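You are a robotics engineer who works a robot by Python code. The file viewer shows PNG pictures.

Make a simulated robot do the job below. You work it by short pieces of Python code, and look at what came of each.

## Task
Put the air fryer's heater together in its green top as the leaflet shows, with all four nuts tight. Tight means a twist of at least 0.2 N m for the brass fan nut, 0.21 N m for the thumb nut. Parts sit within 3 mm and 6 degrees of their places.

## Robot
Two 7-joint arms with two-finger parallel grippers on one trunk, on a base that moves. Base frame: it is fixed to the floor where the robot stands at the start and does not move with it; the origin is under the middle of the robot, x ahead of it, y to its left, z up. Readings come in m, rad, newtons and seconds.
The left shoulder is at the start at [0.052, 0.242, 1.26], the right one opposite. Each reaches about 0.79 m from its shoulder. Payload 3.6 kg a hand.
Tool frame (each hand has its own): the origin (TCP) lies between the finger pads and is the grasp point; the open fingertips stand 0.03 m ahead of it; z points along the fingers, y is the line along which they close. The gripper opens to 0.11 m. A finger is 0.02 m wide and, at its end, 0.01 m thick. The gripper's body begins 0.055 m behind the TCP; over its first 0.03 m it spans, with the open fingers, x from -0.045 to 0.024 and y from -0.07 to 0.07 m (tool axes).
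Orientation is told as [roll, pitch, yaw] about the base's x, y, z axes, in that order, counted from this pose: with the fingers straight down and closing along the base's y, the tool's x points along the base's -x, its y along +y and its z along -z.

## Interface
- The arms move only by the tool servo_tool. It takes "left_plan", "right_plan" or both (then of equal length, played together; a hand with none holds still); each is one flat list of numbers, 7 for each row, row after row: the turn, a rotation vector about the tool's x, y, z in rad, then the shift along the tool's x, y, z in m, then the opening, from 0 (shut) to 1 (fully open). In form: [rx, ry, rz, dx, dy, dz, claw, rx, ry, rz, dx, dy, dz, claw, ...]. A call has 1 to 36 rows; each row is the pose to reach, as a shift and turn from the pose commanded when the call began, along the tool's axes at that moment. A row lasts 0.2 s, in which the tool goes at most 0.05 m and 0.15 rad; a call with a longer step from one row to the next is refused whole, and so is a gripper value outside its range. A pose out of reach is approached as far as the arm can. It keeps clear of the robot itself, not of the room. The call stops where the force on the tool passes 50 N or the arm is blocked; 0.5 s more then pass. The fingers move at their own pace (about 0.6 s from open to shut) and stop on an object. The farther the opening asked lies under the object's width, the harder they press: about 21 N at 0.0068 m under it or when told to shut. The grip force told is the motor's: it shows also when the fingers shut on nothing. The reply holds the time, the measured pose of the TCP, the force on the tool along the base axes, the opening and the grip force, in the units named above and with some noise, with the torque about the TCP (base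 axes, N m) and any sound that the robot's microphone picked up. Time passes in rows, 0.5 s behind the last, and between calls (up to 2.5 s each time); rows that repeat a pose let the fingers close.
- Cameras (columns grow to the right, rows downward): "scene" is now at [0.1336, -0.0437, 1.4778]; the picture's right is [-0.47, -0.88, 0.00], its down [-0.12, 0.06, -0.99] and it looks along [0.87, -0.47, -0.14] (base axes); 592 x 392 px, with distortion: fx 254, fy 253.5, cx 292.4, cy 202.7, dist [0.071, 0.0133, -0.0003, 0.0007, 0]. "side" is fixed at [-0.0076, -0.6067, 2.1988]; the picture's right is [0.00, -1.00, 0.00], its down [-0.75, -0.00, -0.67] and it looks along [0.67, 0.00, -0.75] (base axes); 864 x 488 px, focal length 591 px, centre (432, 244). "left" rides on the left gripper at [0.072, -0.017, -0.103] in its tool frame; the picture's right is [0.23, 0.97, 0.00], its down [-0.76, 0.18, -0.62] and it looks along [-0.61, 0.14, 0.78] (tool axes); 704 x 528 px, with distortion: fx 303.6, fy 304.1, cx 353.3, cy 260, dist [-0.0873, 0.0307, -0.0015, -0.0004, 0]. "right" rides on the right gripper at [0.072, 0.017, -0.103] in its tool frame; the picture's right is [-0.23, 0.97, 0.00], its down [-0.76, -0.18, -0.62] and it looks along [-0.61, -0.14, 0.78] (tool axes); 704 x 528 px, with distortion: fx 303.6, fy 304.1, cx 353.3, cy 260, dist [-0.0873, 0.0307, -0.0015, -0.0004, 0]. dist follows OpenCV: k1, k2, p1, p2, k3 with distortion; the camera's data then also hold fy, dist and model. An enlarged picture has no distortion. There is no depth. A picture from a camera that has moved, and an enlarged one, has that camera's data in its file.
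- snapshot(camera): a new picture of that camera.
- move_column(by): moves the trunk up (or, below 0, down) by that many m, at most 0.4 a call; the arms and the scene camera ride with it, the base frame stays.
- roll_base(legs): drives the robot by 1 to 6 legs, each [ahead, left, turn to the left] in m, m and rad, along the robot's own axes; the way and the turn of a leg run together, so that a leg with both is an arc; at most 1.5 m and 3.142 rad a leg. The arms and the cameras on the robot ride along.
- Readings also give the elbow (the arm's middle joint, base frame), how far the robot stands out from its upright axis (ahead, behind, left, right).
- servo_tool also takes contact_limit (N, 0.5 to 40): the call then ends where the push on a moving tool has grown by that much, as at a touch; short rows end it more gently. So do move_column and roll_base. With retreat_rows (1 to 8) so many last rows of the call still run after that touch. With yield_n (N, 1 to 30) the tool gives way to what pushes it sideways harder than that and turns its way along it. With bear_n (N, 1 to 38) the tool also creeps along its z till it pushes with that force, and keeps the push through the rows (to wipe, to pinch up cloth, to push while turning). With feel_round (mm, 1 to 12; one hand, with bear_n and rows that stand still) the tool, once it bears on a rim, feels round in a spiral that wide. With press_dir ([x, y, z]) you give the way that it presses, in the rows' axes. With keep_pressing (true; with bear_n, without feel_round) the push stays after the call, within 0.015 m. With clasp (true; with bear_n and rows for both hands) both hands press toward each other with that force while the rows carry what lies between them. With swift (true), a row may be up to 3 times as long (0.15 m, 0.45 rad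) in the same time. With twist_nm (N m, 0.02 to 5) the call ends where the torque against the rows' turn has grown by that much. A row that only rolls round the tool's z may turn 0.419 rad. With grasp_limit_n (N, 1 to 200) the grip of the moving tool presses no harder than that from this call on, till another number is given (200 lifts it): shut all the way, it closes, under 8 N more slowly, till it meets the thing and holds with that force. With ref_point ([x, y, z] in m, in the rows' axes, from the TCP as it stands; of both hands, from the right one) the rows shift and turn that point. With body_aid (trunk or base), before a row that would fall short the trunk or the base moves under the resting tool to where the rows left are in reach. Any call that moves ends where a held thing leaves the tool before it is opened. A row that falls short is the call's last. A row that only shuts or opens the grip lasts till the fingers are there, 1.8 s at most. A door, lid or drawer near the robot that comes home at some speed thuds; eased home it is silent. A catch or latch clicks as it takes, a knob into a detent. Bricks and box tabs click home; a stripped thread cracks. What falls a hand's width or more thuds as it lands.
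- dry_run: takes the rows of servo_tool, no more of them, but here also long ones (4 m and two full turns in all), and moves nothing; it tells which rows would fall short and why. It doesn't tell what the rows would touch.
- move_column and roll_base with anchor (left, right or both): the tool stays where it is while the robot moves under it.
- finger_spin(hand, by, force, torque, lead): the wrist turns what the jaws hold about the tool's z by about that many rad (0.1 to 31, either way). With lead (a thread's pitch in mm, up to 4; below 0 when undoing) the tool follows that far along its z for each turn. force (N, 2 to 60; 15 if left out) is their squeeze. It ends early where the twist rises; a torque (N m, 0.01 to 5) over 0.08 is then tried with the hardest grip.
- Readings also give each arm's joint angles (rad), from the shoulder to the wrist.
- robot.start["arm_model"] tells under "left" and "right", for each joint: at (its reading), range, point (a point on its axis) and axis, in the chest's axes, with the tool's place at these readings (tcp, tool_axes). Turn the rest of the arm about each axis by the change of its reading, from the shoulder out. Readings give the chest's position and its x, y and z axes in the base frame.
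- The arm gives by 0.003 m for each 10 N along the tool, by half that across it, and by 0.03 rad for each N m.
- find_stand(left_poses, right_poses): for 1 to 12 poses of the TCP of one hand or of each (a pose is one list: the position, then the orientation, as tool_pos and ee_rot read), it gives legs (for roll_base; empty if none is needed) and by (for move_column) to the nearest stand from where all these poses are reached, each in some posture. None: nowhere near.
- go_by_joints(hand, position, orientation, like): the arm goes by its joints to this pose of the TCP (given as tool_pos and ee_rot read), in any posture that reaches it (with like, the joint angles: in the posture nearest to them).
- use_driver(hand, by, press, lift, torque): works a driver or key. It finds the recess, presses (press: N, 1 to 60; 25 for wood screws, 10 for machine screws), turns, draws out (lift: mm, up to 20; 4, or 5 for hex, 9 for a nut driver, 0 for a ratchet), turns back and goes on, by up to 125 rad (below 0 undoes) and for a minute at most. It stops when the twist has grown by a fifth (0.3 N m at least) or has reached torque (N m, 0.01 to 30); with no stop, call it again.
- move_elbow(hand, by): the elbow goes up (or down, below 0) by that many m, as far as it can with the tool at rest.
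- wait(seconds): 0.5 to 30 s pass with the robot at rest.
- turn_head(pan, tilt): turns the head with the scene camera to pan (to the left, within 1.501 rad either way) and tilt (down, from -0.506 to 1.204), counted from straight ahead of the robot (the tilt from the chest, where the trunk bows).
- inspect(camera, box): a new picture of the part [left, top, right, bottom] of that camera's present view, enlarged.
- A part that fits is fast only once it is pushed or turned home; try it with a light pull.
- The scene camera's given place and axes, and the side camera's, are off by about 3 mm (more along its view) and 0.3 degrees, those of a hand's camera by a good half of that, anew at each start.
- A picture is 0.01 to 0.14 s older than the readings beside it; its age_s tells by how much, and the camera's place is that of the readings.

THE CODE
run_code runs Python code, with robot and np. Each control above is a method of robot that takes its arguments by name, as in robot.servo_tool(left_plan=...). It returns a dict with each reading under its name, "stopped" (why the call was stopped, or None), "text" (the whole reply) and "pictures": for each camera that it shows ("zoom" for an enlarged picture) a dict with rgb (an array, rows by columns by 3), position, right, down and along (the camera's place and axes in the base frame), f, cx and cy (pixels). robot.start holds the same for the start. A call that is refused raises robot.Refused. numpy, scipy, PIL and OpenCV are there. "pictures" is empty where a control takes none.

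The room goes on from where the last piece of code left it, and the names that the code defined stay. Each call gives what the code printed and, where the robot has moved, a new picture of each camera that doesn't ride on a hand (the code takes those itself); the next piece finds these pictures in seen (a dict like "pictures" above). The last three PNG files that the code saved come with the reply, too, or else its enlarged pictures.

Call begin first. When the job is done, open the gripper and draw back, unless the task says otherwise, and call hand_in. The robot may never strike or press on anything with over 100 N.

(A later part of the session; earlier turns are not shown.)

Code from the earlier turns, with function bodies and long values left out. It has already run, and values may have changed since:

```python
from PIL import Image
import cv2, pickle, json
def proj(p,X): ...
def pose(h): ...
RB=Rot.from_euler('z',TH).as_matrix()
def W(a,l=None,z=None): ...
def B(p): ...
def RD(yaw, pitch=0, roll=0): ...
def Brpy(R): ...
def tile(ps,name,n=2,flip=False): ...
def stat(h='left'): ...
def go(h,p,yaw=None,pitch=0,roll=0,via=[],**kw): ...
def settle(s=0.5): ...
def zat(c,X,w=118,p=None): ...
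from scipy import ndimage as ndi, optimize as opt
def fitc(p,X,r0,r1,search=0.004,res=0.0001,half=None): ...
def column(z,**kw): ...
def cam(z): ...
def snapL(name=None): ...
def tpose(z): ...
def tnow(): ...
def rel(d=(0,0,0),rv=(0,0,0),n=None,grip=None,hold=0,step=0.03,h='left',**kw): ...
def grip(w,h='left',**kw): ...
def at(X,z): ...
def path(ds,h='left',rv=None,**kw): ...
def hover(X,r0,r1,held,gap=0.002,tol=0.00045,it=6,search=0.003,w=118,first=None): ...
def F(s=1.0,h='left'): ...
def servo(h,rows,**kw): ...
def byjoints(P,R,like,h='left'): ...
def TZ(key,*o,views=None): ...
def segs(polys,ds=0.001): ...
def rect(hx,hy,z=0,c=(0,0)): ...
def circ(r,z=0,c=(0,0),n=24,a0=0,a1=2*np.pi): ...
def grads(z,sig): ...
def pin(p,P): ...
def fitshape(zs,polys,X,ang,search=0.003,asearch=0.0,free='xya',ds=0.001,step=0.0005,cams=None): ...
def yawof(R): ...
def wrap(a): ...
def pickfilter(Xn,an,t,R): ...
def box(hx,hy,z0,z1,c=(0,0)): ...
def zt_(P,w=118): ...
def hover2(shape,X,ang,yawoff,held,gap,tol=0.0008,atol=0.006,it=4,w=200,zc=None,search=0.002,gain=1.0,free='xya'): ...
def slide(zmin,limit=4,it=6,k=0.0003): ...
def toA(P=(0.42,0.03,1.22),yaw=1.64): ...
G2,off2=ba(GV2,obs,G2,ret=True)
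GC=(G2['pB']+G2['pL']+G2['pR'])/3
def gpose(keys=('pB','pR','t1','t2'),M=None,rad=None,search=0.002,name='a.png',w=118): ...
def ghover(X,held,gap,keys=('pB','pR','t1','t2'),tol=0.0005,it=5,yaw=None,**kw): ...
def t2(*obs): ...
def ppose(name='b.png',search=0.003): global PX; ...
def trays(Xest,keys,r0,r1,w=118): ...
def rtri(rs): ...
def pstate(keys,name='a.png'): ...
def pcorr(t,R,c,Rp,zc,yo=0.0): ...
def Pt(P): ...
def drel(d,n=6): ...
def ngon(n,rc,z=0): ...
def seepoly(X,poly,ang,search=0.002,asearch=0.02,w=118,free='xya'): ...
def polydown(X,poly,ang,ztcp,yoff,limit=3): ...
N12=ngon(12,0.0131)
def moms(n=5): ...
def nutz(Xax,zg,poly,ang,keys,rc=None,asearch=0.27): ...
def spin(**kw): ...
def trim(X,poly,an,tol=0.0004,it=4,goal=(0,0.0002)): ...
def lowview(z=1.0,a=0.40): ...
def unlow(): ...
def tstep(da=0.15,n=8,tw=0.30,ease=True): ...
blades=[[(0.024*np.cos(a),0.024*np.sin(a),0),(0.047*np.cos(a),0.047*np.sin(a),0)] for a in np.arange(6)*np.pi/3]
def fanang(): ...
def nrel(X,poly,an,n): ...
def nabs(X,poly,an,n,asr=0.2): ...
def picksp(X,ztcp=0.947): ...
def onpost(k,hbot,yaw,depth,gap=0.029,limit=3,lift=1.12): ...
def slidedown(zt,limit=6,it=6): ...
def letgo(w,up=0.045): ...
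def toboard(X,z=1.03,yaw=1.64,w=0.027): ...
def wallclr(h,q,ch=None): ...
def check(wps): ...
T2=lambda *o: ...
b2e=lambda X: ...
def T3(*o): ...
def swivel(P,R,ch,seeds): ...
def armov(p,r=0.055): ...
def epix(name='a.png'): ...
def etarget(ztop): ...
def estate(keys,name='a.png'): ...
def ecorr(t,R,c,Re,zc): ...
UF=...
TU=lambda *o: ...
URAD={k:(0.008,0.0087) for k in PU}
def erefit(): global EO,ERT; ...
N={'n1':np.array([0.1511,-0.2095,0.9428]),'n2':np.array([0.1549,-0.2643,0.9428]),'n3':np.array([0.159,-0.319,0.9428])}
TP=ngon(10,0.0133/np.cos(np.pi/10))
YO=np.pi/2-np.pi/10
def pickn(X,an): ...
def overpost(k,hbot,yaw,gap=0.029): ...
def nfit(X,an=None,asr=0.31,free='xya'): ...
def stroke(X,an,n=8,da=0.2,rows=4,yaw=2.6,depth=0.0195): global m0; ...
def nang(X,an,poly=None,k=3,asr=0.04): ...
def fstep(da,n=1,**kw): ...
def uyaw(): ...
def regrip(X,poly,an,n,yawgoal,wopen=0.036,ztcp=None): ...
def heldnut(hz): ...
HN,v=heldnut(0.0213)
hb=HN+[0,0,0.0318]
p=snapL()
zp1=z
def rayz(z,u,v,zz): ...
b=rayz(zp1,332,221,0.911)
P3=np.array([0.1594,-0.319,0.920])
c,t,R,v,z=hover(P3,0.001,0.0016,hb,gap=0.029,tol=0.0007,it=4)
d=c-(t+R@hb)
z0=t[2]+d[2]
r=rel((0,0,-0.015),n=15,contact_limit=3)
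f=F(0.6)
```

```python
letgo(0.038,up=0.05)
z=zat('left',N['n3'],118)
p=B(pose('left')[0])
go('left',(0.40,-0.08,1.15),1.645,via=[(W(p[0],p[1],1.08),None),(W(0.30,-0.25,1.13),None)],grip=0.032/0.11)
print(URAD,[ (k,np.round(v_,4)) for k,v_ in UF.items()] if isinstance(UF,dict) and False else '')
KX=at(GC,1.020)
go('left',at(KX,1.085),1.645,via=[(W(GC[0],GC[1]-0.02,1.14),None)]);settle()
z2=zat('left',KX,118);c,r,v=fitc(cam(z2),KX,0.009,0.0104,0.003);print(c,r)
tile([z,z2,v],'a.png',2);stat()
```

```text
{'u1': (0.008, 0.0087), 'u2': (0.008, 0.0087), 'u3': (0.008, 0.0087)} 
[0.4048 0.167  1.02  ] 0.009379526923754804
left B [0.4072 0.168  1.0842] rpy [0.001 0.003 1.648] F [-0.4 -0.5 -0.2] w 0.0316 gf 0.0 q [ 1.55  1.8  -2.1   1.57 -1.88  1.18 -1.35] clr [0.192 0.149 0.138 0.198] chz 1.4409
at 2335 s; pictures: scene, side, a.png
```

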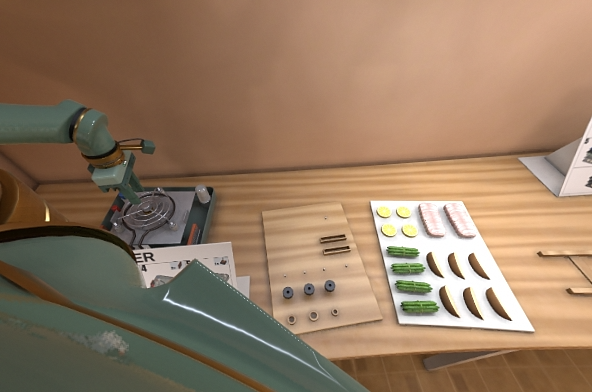

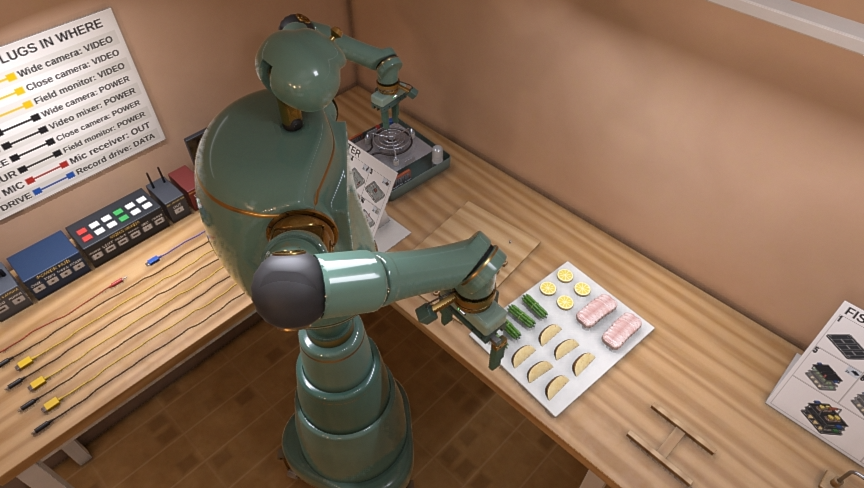

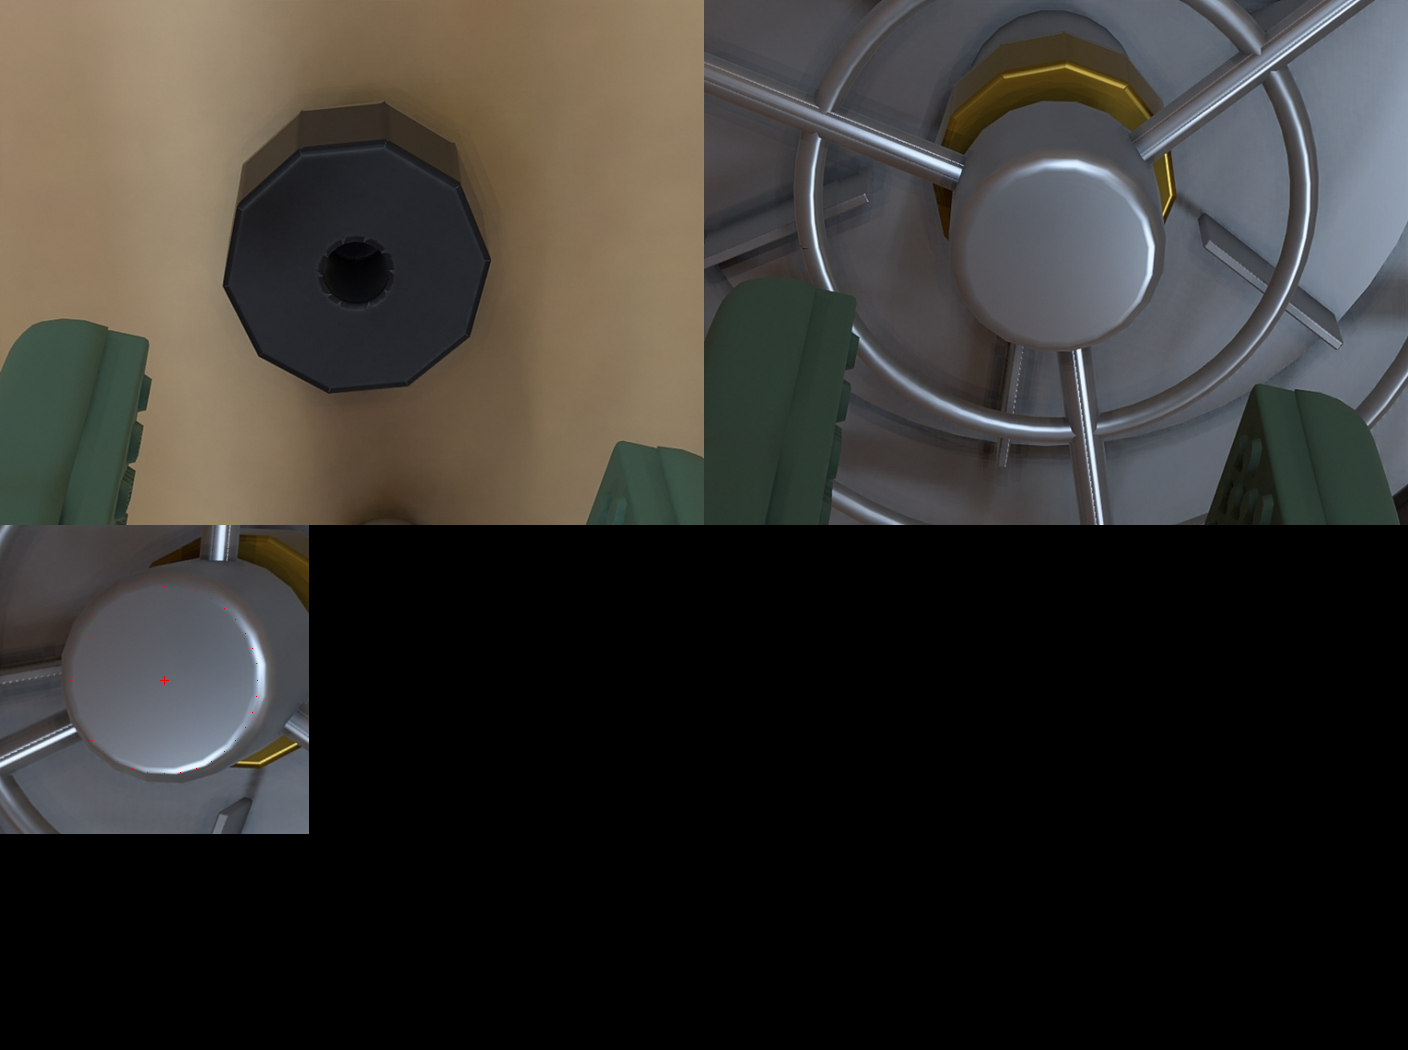

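```python
column(1.455)
go('left',(0.40,-0.10,1.20),1.645,via=[(W(GC[0],GC[1],1.14),None)]);settle()
p=snapL();im=p['rgb'].copy();cp=cam(p)
for (a_,l_,z_) in [(0.40,-0.085,0.90),(0.38,-0.25,0.911)]:
    th=np.linspace(0,2*np.pi,80);uv=proj(cp,W(np.c_[a_+0.095*np.cos(th),l_+0.095*np.sin(th),np.full(80,z_)]))
    for u,v_ in uv: cv2.circle(im,(int(u),int(v_)),1,(0,255,0),-1)
Image.fromarray(im).save('a.png');stat()
```

```text
left B [ 0.4005 -0.1016  1.2006] rpy [-0.002 -0.001  1.644] F [-0.3  0.3 -0.8] w 0.0316 gf 0.1 q [ 0.75  1.3  -0.82  1.87 -2.4   1.92 -0.93] clr [0.176 0.178 0.141 0.234] chz 1.4594
at 2338 s; pictures: scene, side, a.png
```

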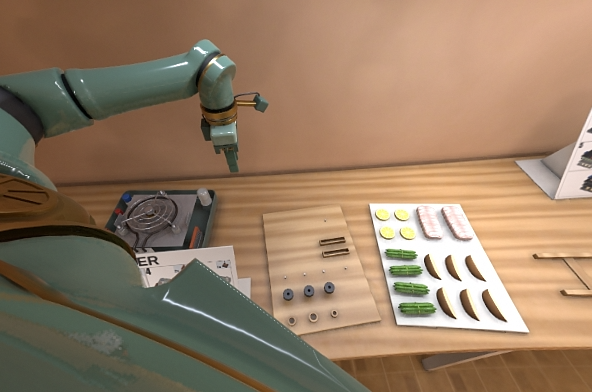

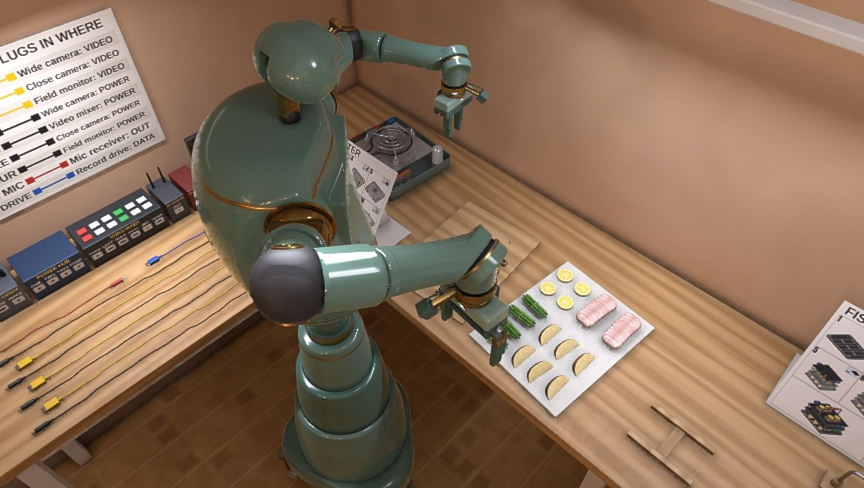

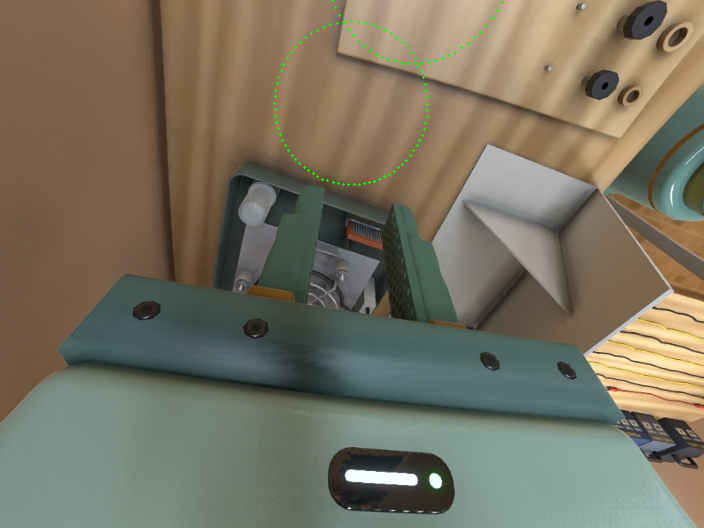

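```python
def rayp(p,u,v,zz):
    c=cam(p);f=lambda x: proj(c,W(np.array([x[0],x[1],zz])))[0]-[u,v]
    return opt.least_squares(f,[0.4,-0.1]).x
print('board corner',rayp(p,338,53,0.911),rayp(p,345,2,0.911),'green',rayp(p,250,163,0.93),rayp(p,390,200,0.93),'wall',rayp(p,165,100,0.90))
go('left',at(GC,1.085),1.645,via=[(W(GC[0],GC[1]-0.02,1.14),None)],grip=0.030/0.11)
t,R,d=ghover(at(GC,1.0415),np.zeros(3),0.012,keys=('pB','pR'),tol=0.0006,it=3,yaw=1.645)
r=rel(d,n=6,contact_limit=3);print(F(0.5))
t,R=gpose(('pB','pR'));print('tcp',t-at(GC,1.0415))
settle();z2=zat('left',KX,118);c,r,v=fitc(cam(z2),KX,0.009,0.0098,0.002);t,R=tpose(z2);print('knob in tool',(R.T@(c-t)*1000).round(2))
p=snapL();tile([p,z2],'b.png',2)
```

```text
board corner [ 0.4334 -0.1444] [ 0.4387 -0.1895] green [0.5082 0.0015] [ 0.3192 -0.0022] wall [ 0.6268 -0.036 ]
gpose res [-0. -0.  0.  0.] dx [ 0.29  0.84  0.17 -0.   -0.01 -0.34]
ghover [  2.73  -0.31 -41.24] tilt [0.0021 0.0016] yaw 1.6440
gpose res [-0.1  0.   0.   0. ] dx [ 0.69 -0.37  0.34 -0.03 -0.02 -0.24]
ghover [ -0.6   -0.53 -14.11] tilt [0.0026 0.0021] yaw 1.6440
gpose res [-0. -0.  0.  0.] dx [-0.75 -0.23  0.21 -0.03  0.01 -0.64]
ghover [ -0.6   -1.34 -12.17] tilt [0.0019 0.0022] yaw 1.6441
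[-0.0575 -0.0411 -0.09  ]
gpose res [-0.  0.  0.  0.] dx [-0.45  0.26  0.32 -0.02 -0.02  0.03]
tcp [-0.0009  0.0003 -0.0006]
knob in tool [ 0.68 -0.92 20.52]
at 2347 s; pictures: scene, side, a.png, b.png
```

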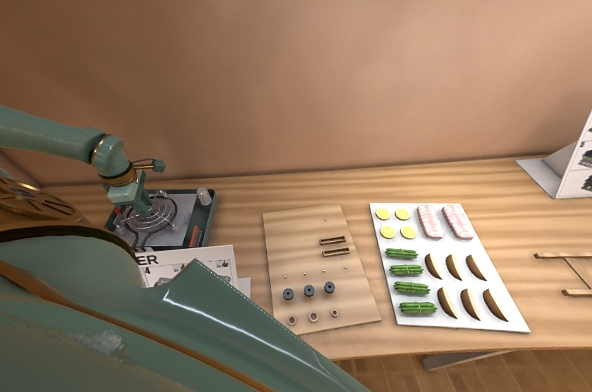

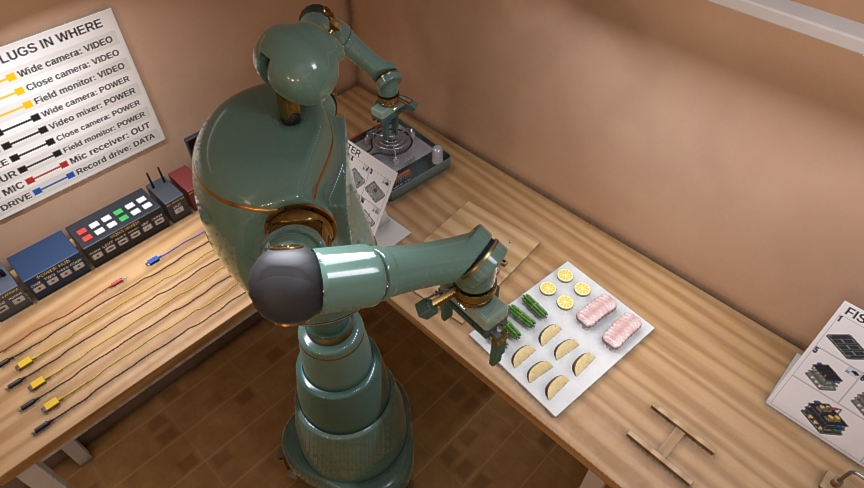

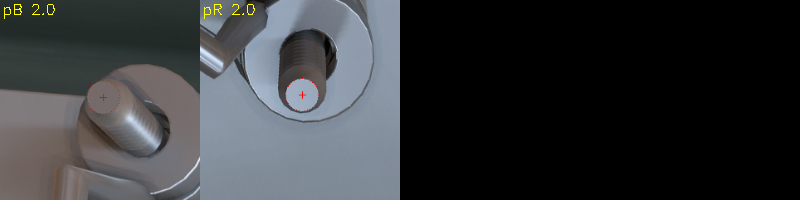

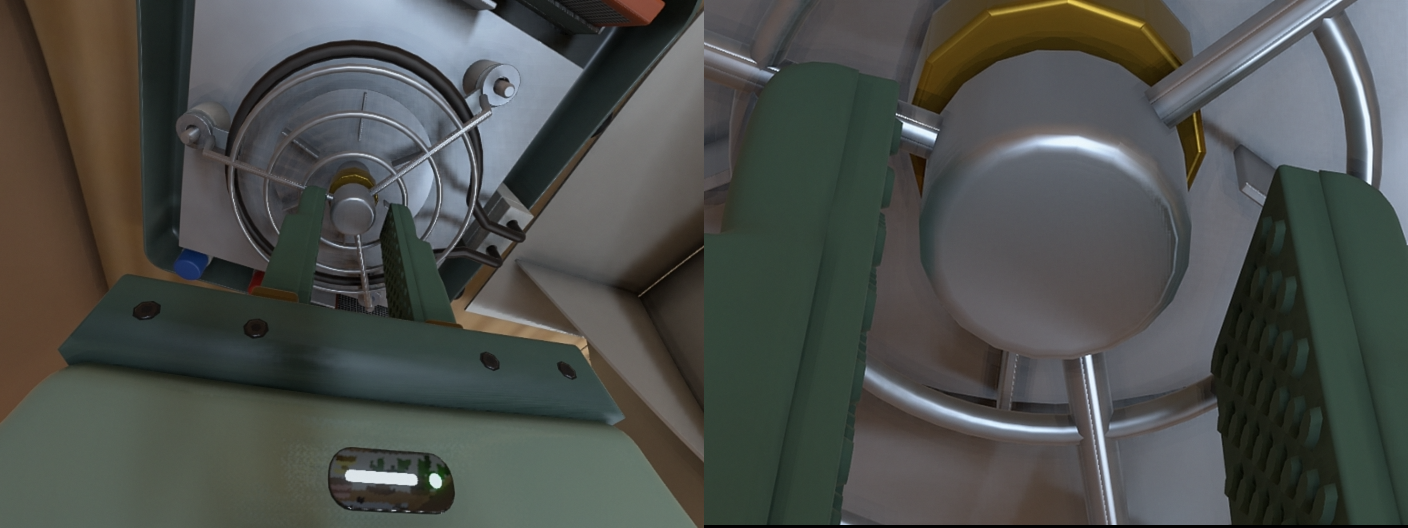

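```python
path([(0.0009,-0.0004,0.003),(0.0009,-0.0004,0.0004)])
grip(0);print(F(0.6));stat()
r=rel((0,0,0.016),n=16,contact_limit=4);print(F(0.6),moms(2))
print(epix('a.png'))
p=snapL();Image.fromarray(p['rgb']).save('b.png')
```

```text
[0.2769 0.3472 0.67  ]
left B [0.4041 0.1687 1.0405] rpy [ 0.005 -0.003  1.643] F [-0.6  0.2  0.8] w 0.0203 gf 21.0 q [ 0.44  1.63 -1.33  1.45 -1.55  0.81 -1.29] clr [0.215 0.15  0.128 0.197] chz 1.4547
[-0.0914 -0.2808 -0.43  ] [ 0.0143  0.0067 -0.005 ]
{'eB': array([ 0.57, -0.6 ,  0.  ]), 'eR': array([ 0.48, -0.87,  0.  ])}
at 2355 s; pictures: scene, side, a.png, b.png
```

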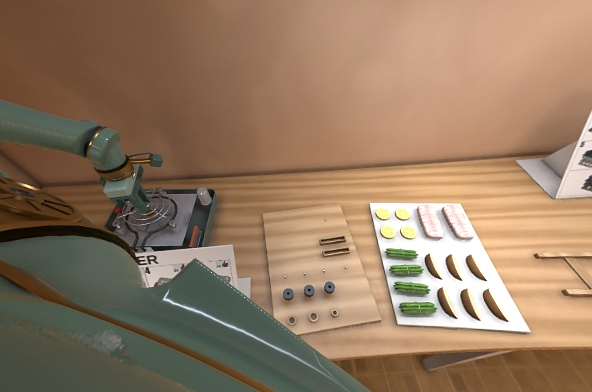

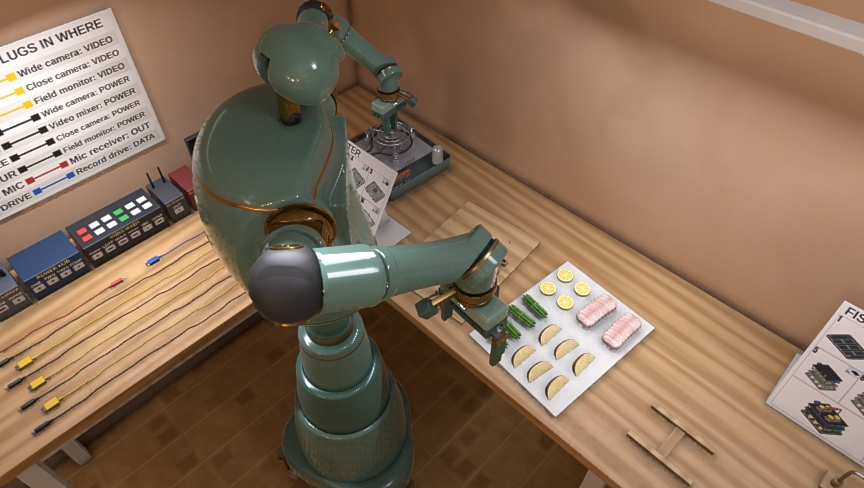

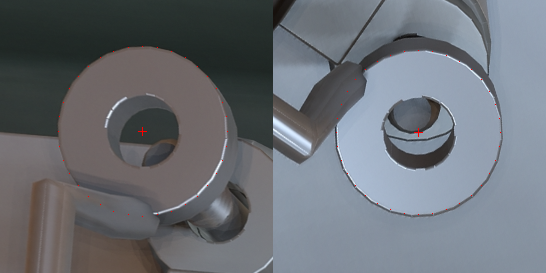

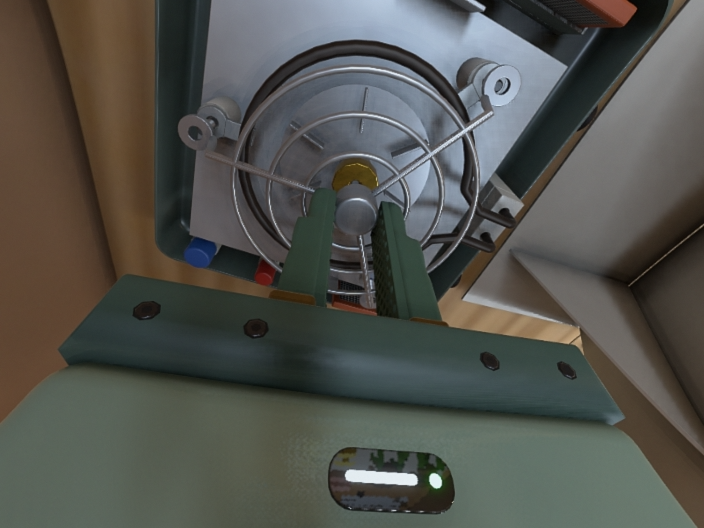

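```python
PARKG=np.array([0.510,-0.108,0.9536])
check([(at(GC,1.12),1.645),(at(PARKG,1.12),1.645),(at(PARKG,0.95),1.645)])
go('left',at(PARKG,0.975),1.645,via=[(W(GC[0],GC[1],1.11),None),(W(0.46,-0.10,1.11),None),(W(PARKG[0],PARKG[1],1.06),None)],step=0.025);settle();stat()
p=snapL();Image.fromarray(p['rgb']).save('b.png');print(epix('a.png'))
```

```text
(array([ 0.51 , -0.108,  0.95 ]), 1.645) every row is in reach [0.079 0.08  0.137 0.196] [0.548 0.021] [ 0.79  0.63 -0.89  0.52 -2.38  1.31 -1.39] elbow [ 0.27 -0.02  1.28] wrist [ 0.51 -0.11  1.14]
left B [ 0.5084 -0.1104  0.9751] rpy [-0.001 -0.002  1.643] F [-0.6  0.2 -0.5] w 0.0203 gf 21.0 q [ 0.81  0.73 -1.03  0.7  -2.3   1.35 -1.3 ] clr [0.094 0.096 0.217 0.297] chz 1.457
{'eB': array([ 0.49, -0.69,  0.  ]), 'eR': array([ 0.43, -1.1 ,  0.  ])}
at 2360 s; pictures: scene, side, b.png, a.png
```

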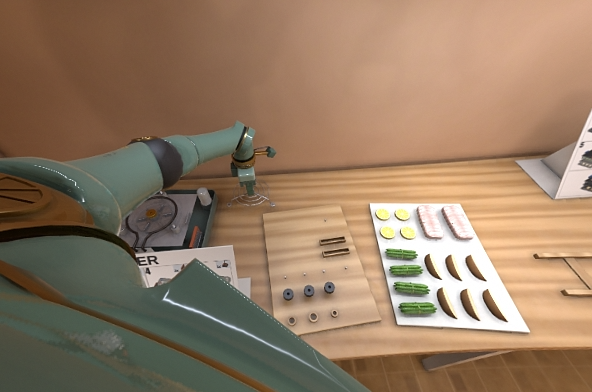

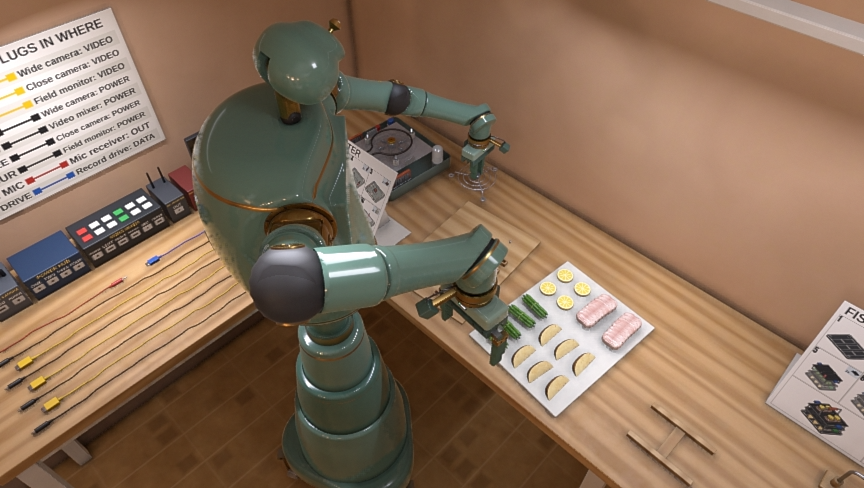

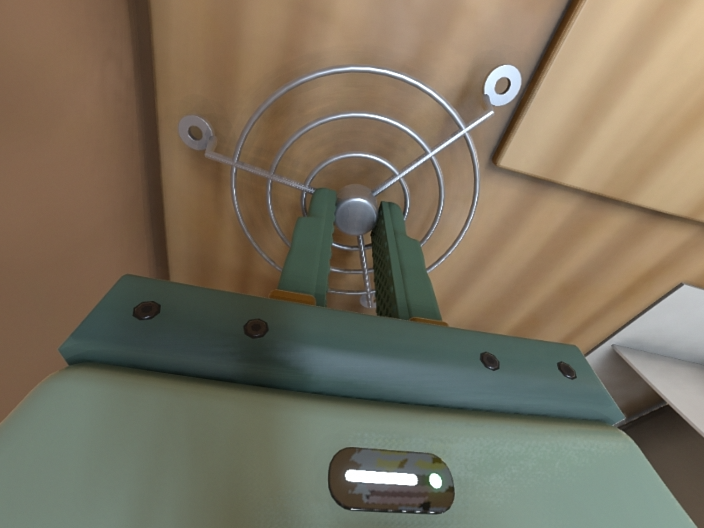

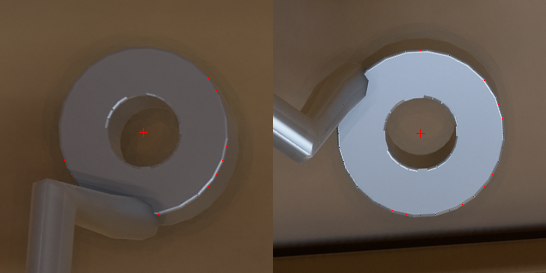

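```python
r=rel((0,0,-0.016),n=4,contact_limit=3)
r=rel((0,0,-0.010),n=10,contact_limit=2.5);print(F(0.6));stat();PARKG=tnow()[0]
letgo(0.030,up=0.05)
p=snapL();Image.fromarray(p['rgb']).save('b.png')
BX=G2['nut'].copy()
go('left',at(BX,1.07),2.0,via=[(W(0.50,-0.10,1.12),None),(W(BX[0],BX[1]-0.02,1.13),None)],grip=0.038/0.11);settle();stat()
z=zat('left',BX,118);BX,bn,vis=fitshape(z,N12,BX,0.0,search=0.002,asearch=0.26,free='xya',ds=0.001,step=0.001);print(BX,bn)
p=snapL();tile([p,vis[0]],'a.png',2)
```

```text
STOPPED: stopped in row 8 (left hand): the force on the tool changed by as much as was asked; the commanded pose now li
[-0.2486 -0.0437 -0.38  ]
left B [ 0.5095 -0.1109  0.9527] rpy [ 0.001 -0.001  1.642] F [-0.1 -0.8 -0.3] w 0.0203 gf 20.8 q [ 0.82  0.65 -1.01  0.52 -2.28  1.29 -1.36] clr [0.086 0.087 0.213 0.293] chz 1.457
left B [0.4069 0.1657 1.0708] rpy [-0.002  0.003  2.   ] F [-0.6 -0.8 -0.2] w 0.0383 gf 0.1 q [ 0.51  1.7  -1.35  1.52 -1.56  0.85 -0.93] clr [0.231 0.165 0.135 0.222] chz 1.4549
[0.4051 0.1678 0.9998] -0.13994000810520757
at 2371 s; pictures: scene, side, b.png, a.png
```

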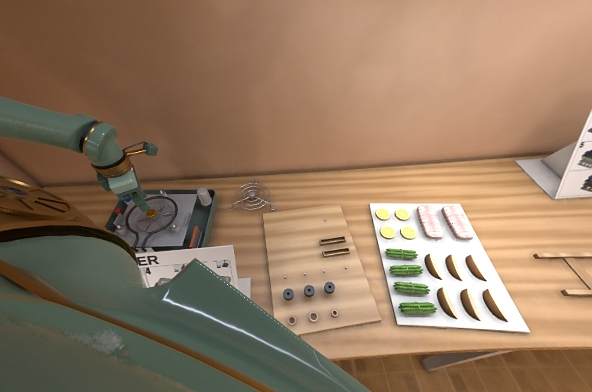

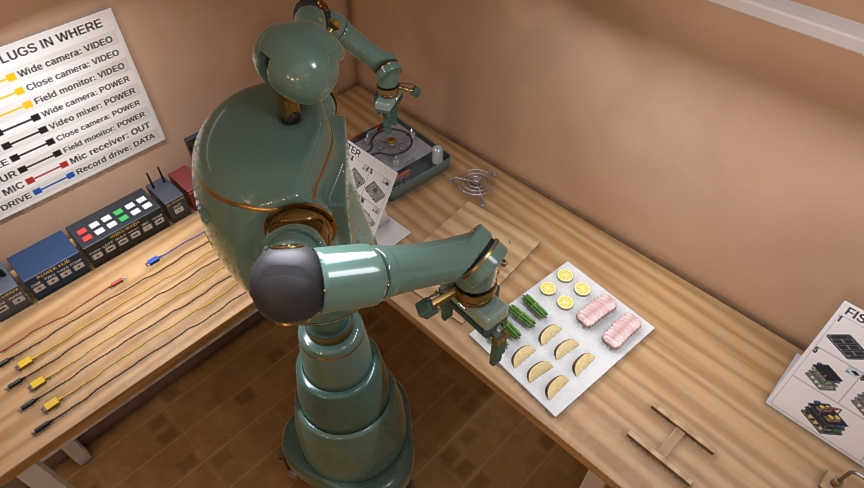

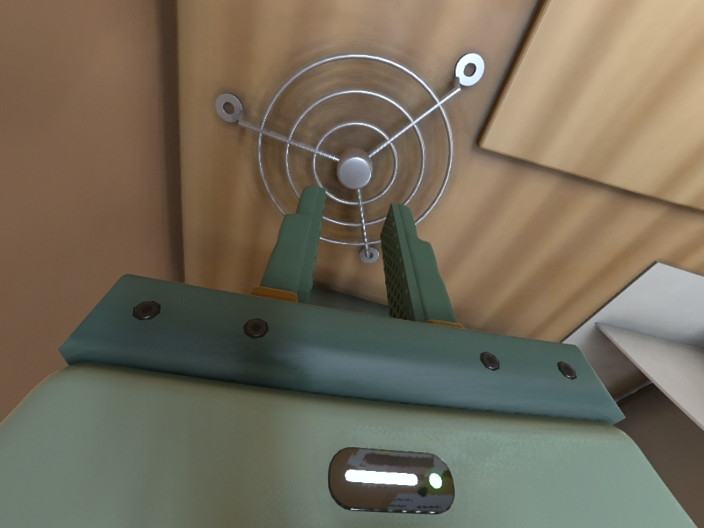

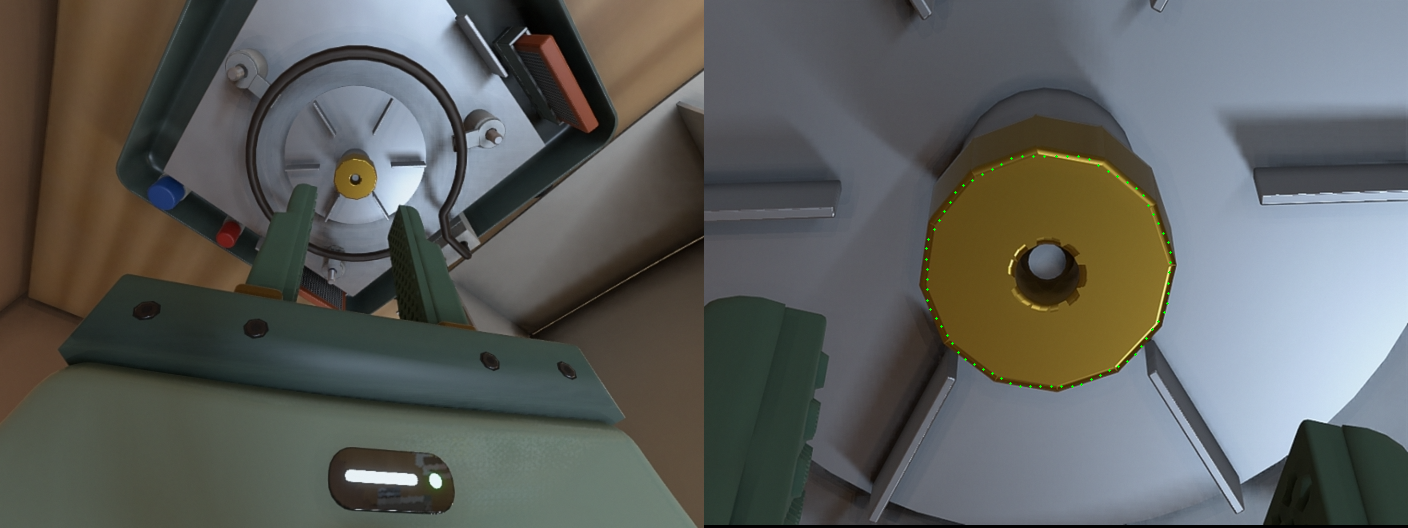

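```python
YB12=np.pi/2+np.pi/12
y=bn+YB12;y=y+(np.pi/6)*np.round((2.3-y)/(np.pi/6));yoff=y-bn
go('left',at(BX,1.05),y)
BX,bn,t,R,v,z=polydown(BX,N12,bn,1.0165,yoff)
BX,bn,t,R,v,z=trim(BX,N12,bn,it=3);print(BX,bn,t)
def fanang(a0=None,asr=0.52):
    z=zat('left',at(GC,0.98),260);Xf,af,vis=fitshape(z,blades,at(GC,0.980),a0 or 0.0,search=0.0,asearch=asr,free='xya',ds=0.001);return af,vis[0]
fa,vf=fanang();print('fan',fa)
m0=moms(6);grip(0);print(F(0.5),moms(3)-m0);stat();bn=nang(BX,bn,N12);bref=bn
for i in range(10):
    m1,r=fstep(0.02,1,twist_nm=0.4);m2=(moms(3)-m0)[2];bn=nang(BX,bn,N12,k=2)
    print('yaw %.3f nut %.3f m1 %.3f m2 %.3f'%(Brpy(pose('left')[1])[2],bref-bn,m1,m2),r['left_grip_width'])
fa2,vf2=fanang(fa,0.1);print('fan turned',fa-fa2);tile([vf,vf2],'a.png',2)
```

```text
in tool [ 0.66  0.16 15.69] dyaw -0.004 [0.4051 0.1672 1.0155] [ 0.   0.  -0.2]
trim [ 0.73  0.11 15.73] [-0.0009  0.0008]
trim [-0.94  0.14 15.28] [-0.0016  0.0014]
trim [-0.44  0.69 16.4 ] [-0.001   0.0011]
[0.4041 0.1681 0.9998] -0.10828175440687408 [0.4049 0.1682 1.0162]
fan -0.34325322982679596
[-0.5563  0.105  -0.37  ] [0.0088 0.0245 0.0233]
left B [0.4046 0.1685 1.0162] rpy [ 0.001 -0.003  2.251] F [-1.6  0.   0.9] w 0.0257 gf 20.9 q [ 0.46  1.56 -1.38  1.38 -1.53  0.76 -0.69] clr [0.198 0.136 0.122 0.235] chz 1.4562
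yaw 2.228 nut 0.013 m1 0.147 m2 0.110 0.0257
yaw 2.212 nut 0.051 m1 0.197 m2 0.110 0.0257
yaw 2.191 nut 0.205 m1 0.107 m2 0.073 0.0256
yaw 2.168 nut 0.208 m1 0.067 m2 0.067 0.0257
yaw 2.147 nut 0.211 m1 0.047 m2 0.053 0.0256
yaw 2.131 nut 0.196 m1 0.107 m2 0.110 0.0256
yaw 2.110 nut 0.197 m1 0.137 m2 0.090 0.0256
yaw 2.093 nut 0.206 m1 0.177 m2 0.097 0.0255
yaw 2.069 nut 0.206 m1 0.157 m2 0.107 0.0256
yaw 2.046 nut 0.232 m1 0.207 m2 0.100 0.0255
fan turned 0.031881631409622746
at 2412 s; pictures: scene, side, a.png
```

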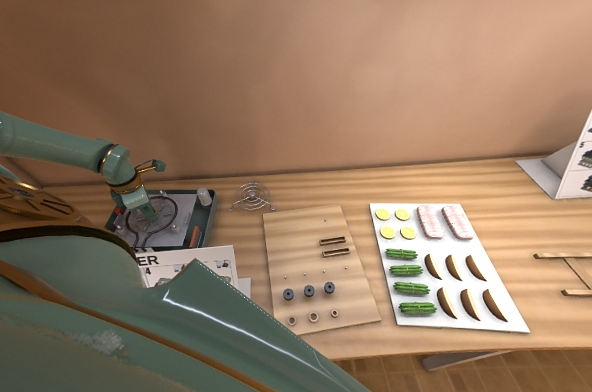

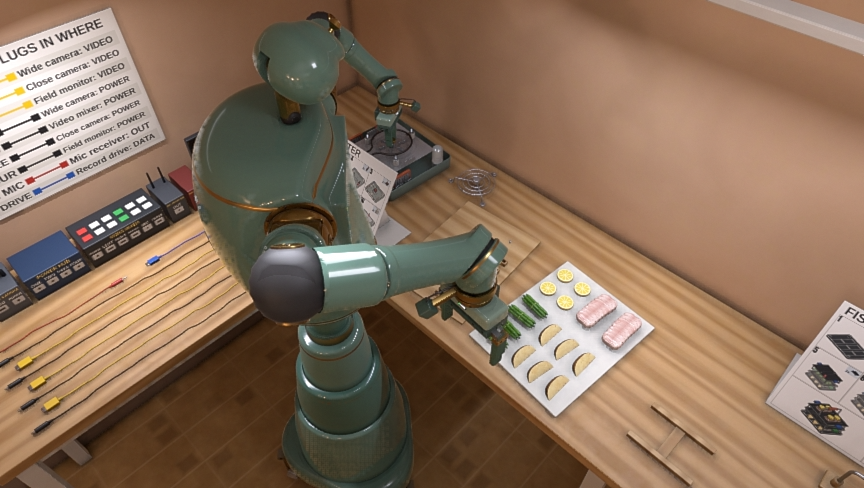

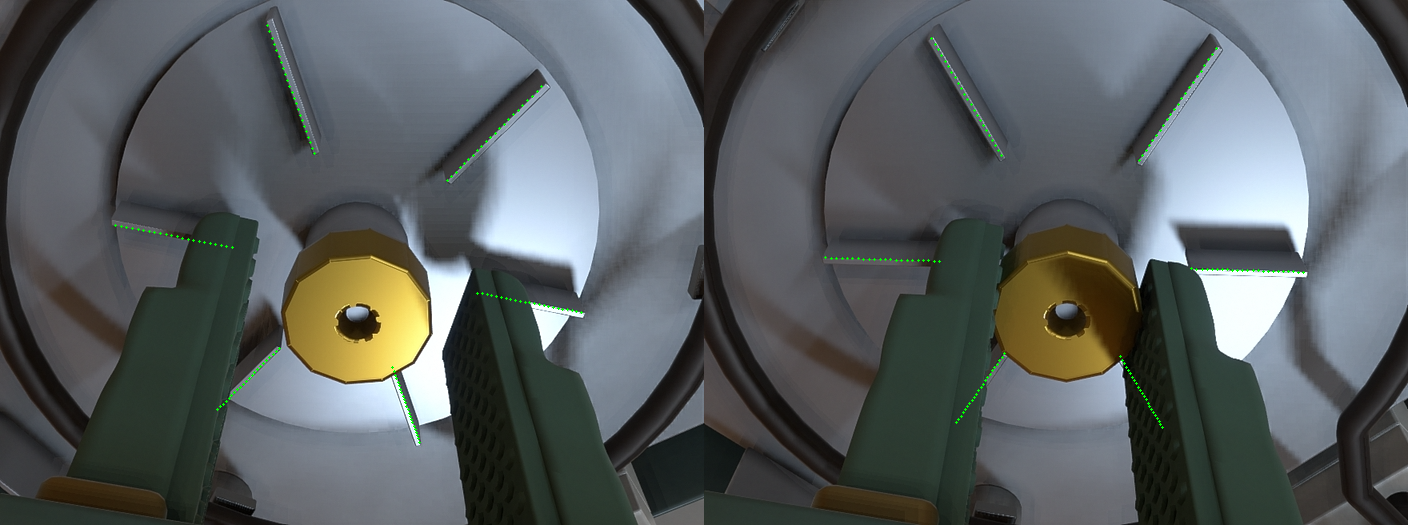

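```python
N12b=ngon(12,0.0133)
z=zat('left',BX,80);o=[]
for poly in (N12,N12b):
    Xq,aq,vis=fitshape(z,poly,BX,bn,search=0.001,asearch=0.26,free='xya',ds=0.0006);print(Xq,aq,wrap((aq+YB12-uyaw())*12)/12);o.append(vis[0])
bn=aq;bref=bn
for i in range(12):
    m1,r=fstep(0.05,3,twist_nm=0.4);m2=(moms(2)-m0)[2];bn=nabs(BX,N12b,bn-0.025,12,asr=0.05)
    print('yaw %.3f nut %.3f m1 %.3f m2 %.3f'%(Brpy(pose('left')[1])[2],bref-bn,m1,m2),r['left_grip_width'],F(0.5).round(1))
    if m2>0.22: break
z=zat('left',BX,80);Xq,aq,vis=fitshape(z,N12b,BX,bn,search=0.001,asearch=0.02,free='xya',ds=0.0006)
fa2,vf2=fanang(fa2,0.3);print('fan turned',fa-fa2);tile(o+[vis[0],vf2],'a.png',2)
```

```text
[0.4036 0.1682 0.9998] -0.35533001629791083 -0.04513552610556578
[0.4037 0.1682 0.9998] -0.34789417884144436 -0.037699688649099304
yaw 2.001 nut 0.009 m1 0.177 m2 0.117 0.0257 [2.  1.6 0.1]
yaw 1.955 nut 0.030 m1 0.177 m2 0.082 0.0257 [ 2.2  2.7 -0. ]
yaw 1.904 nut 0.048 m1 0.207 m2 0.117 0.0258 [1.7 0.9 0.2]
yaw 1.851 nut 0.060 m1 0.147 m2 0.107 0.0258 [0.8 2.4 0.1]
yaw 1.802 nut 0.063 m1 0.127 m2 0.122 0.026 [2.9 1.1 0. ]
yaw 1.749 nut 0.064 m1 0.157 m2 0.092 0.0257 [ 2.1 -0.2  0. ]
yaw 1.700 nut 0.075 m1 0.067 m2 0.092 0.0257 [ 2.   1.  -0.3]
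yaw 1.651 nut 0.081 m1 0.177 m2 0.122 0.0257 [ 1.9 -0.2  0. ]
yaw 1.600 nut 0.094 m1 0.197 m2 0.097 0.0257 [2.1 1.4 0. ]
yaw 1.552 nut 0.099 m1 0.217 m2 0.157 0.0258 [ 2.4  1.1 -0.1]
yaw 1.504 nut 0.121 m1 0.227 m2 0.132 0.0259 [ 2.8  1.2 -0.2]
yaw 1.451 nut 0.140 m1 0.227 m2 0.122 0.0259 [3.7 1.  0.1]
fan turned 0.09419432807771266
at 2440 s; pictures: scene, side, a.png
```

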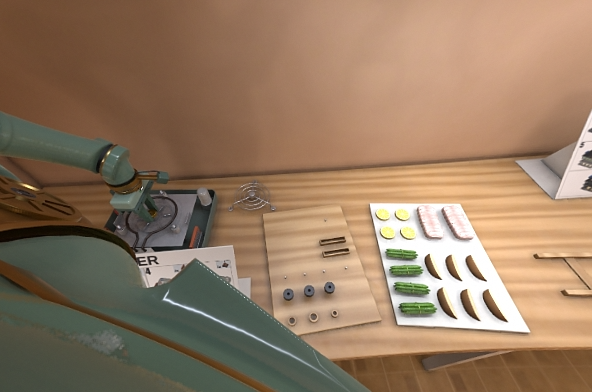

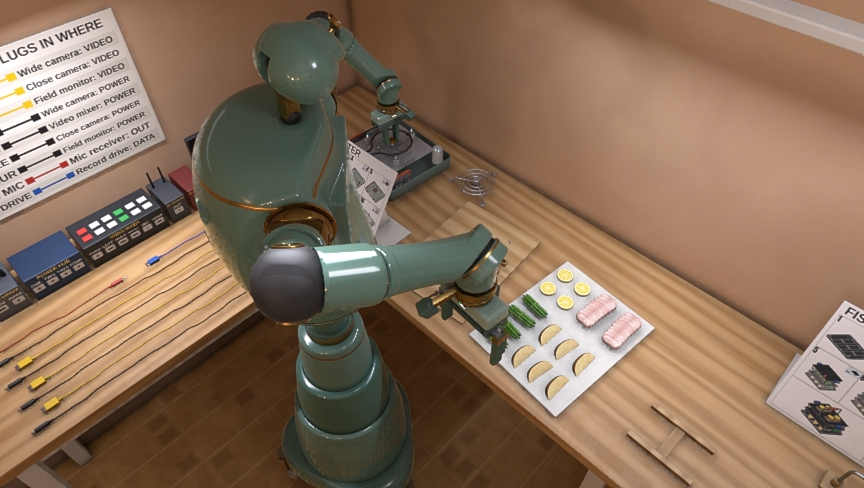

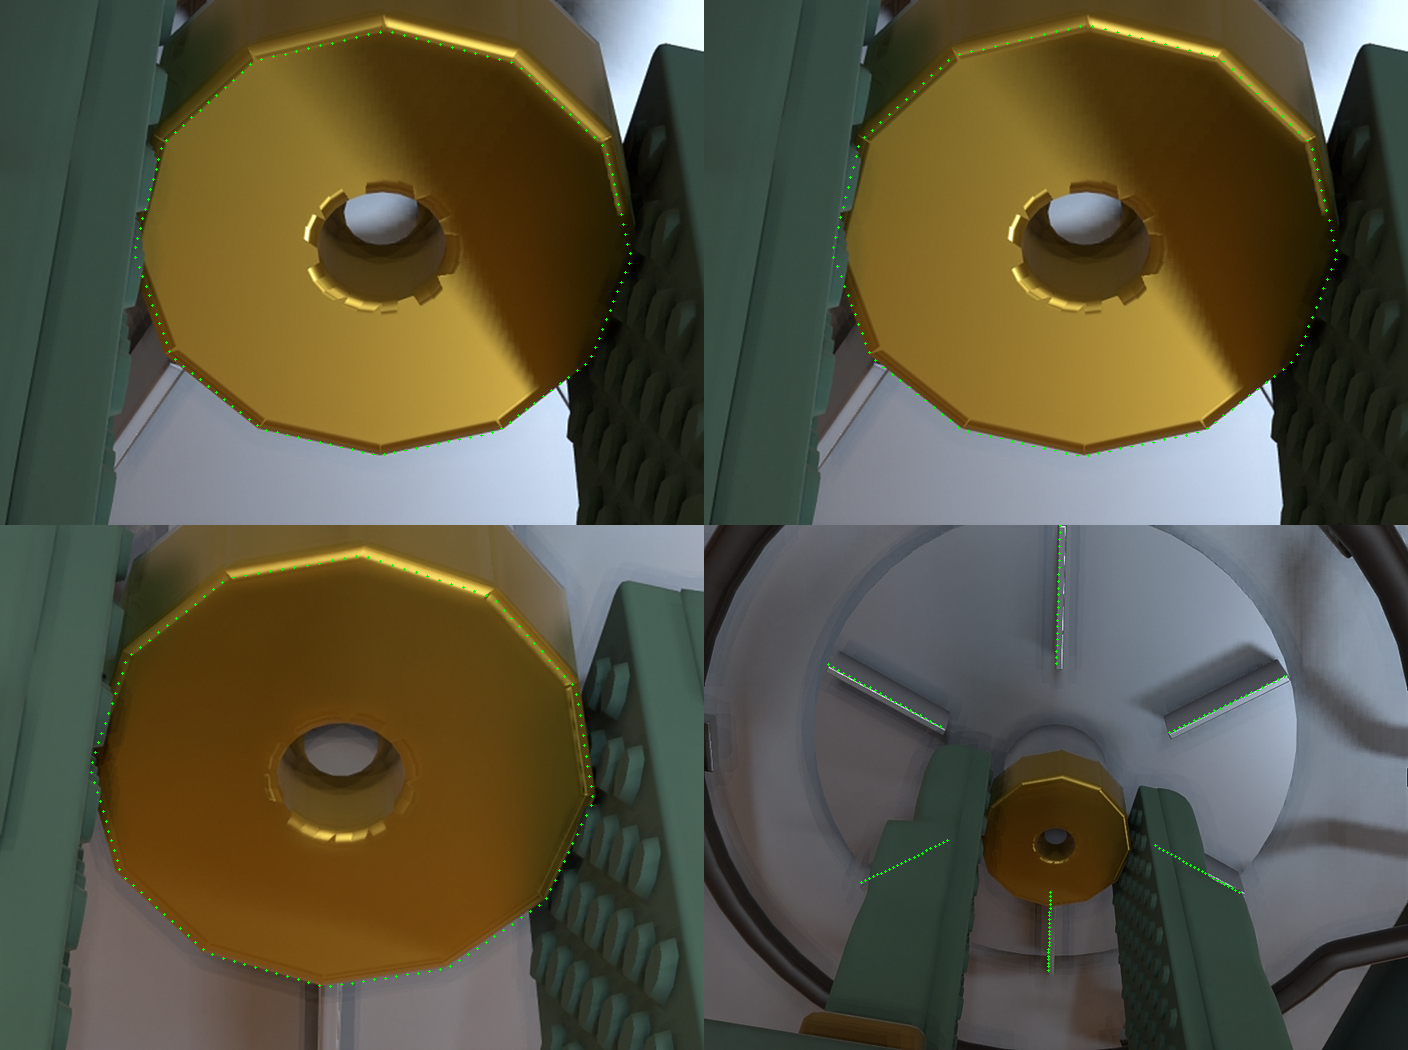

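```python
N12c=ngon(12,0.0134)
def bfit(asr=0.08,off=0.0):
    global BX,bn
    z=zat('left',BX,100);BX,bn,vis=fitshape(z,N12c,BX,bn-off,search=0.001,asearch=asr,free='xya',ds=0.0007);t,R=tpose(z)
    return R.T@(BX-t),vis[0]
def balign(yawgoal=2.0,lead=0.0,w=0.031):
    global m0
    grip(w);settle(0.5);e,v=bfit()
    y=bn+YB12;y=y+(np.pi/6)*np.round((yawgoal-y)/(np.pi/6))+lead;cur=uyaw();t,R=tnow()
    d=R@np.array([e[0],e[1]-0.0002,0]) if np.hypot(e[0],e[1]-0.0002)>0.0006 else np.zeros(3)
    rv=np.cross(R[:,2],[0,0,-1.]);rv=rv if np.linalg.norm(rv)>0.005 else rv*0
    dz=1.0165-t[2];d[2]=dz if abs(dz)>0.001 else 0
    rel(d*0.8,rv=rv+[0,0,y-cur],n=max(2,int(abs(y-cur)/0.14)+1));settle(0.5)
    m0=moms(2);grip(0)
def bturn(da,n):
    b0=bn;y0=uyaw()
    r=servo('left',[[0,0,da*i/n,0,0,0,0] for i in range(1,n+1)],twist_nm=0.45);m1=(np.array(r['left_moment'])@RB-m0)[2];m2=(moms(2)-m0)[2]
    e,v=bfit(asr=da/2+0.03,off=da/2);print('tool %.3f nut %.3f total %.3f m1 %.3f m2 %.3f w %.4f'%(y0-uyaw(),b0-bn,bref-bn,m1,m2,r['left_grip_width']),(e*1000).round(1));return v,m2
e,v=bfit(0.26);bref=bn;vs=[]
for da,n in ((0.1,2),(0.1,10),(0.1,36),(0.2,36)):
    balign();v,m2=bturn(da,n);vs.append(v)
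tile(vs,'a.png',2)
```

```text
tool 0.094 nut 0.014 total 0.016 m1 0.160 m2 0.095 w 0.0256 [ 0.4  0.3 16.8]
tool 0.097 nut 0.050 total 0.052 m1 0.100 m2 0.130 w 0.0256 [-0.4  0.4 17.2]
tool 0.100 nut 0.072 total 0.124 m1 0.270 m2 0.125 w 0.0256 [ 0.1  0.4 17.2]
tool 0.188 nut 0.085 total 0.212 m1 0.210 m2 0.155 w 0.0257 [ 0.1  0.2 17.4]
at 2483 s; pictures: scene, side, a.png
```

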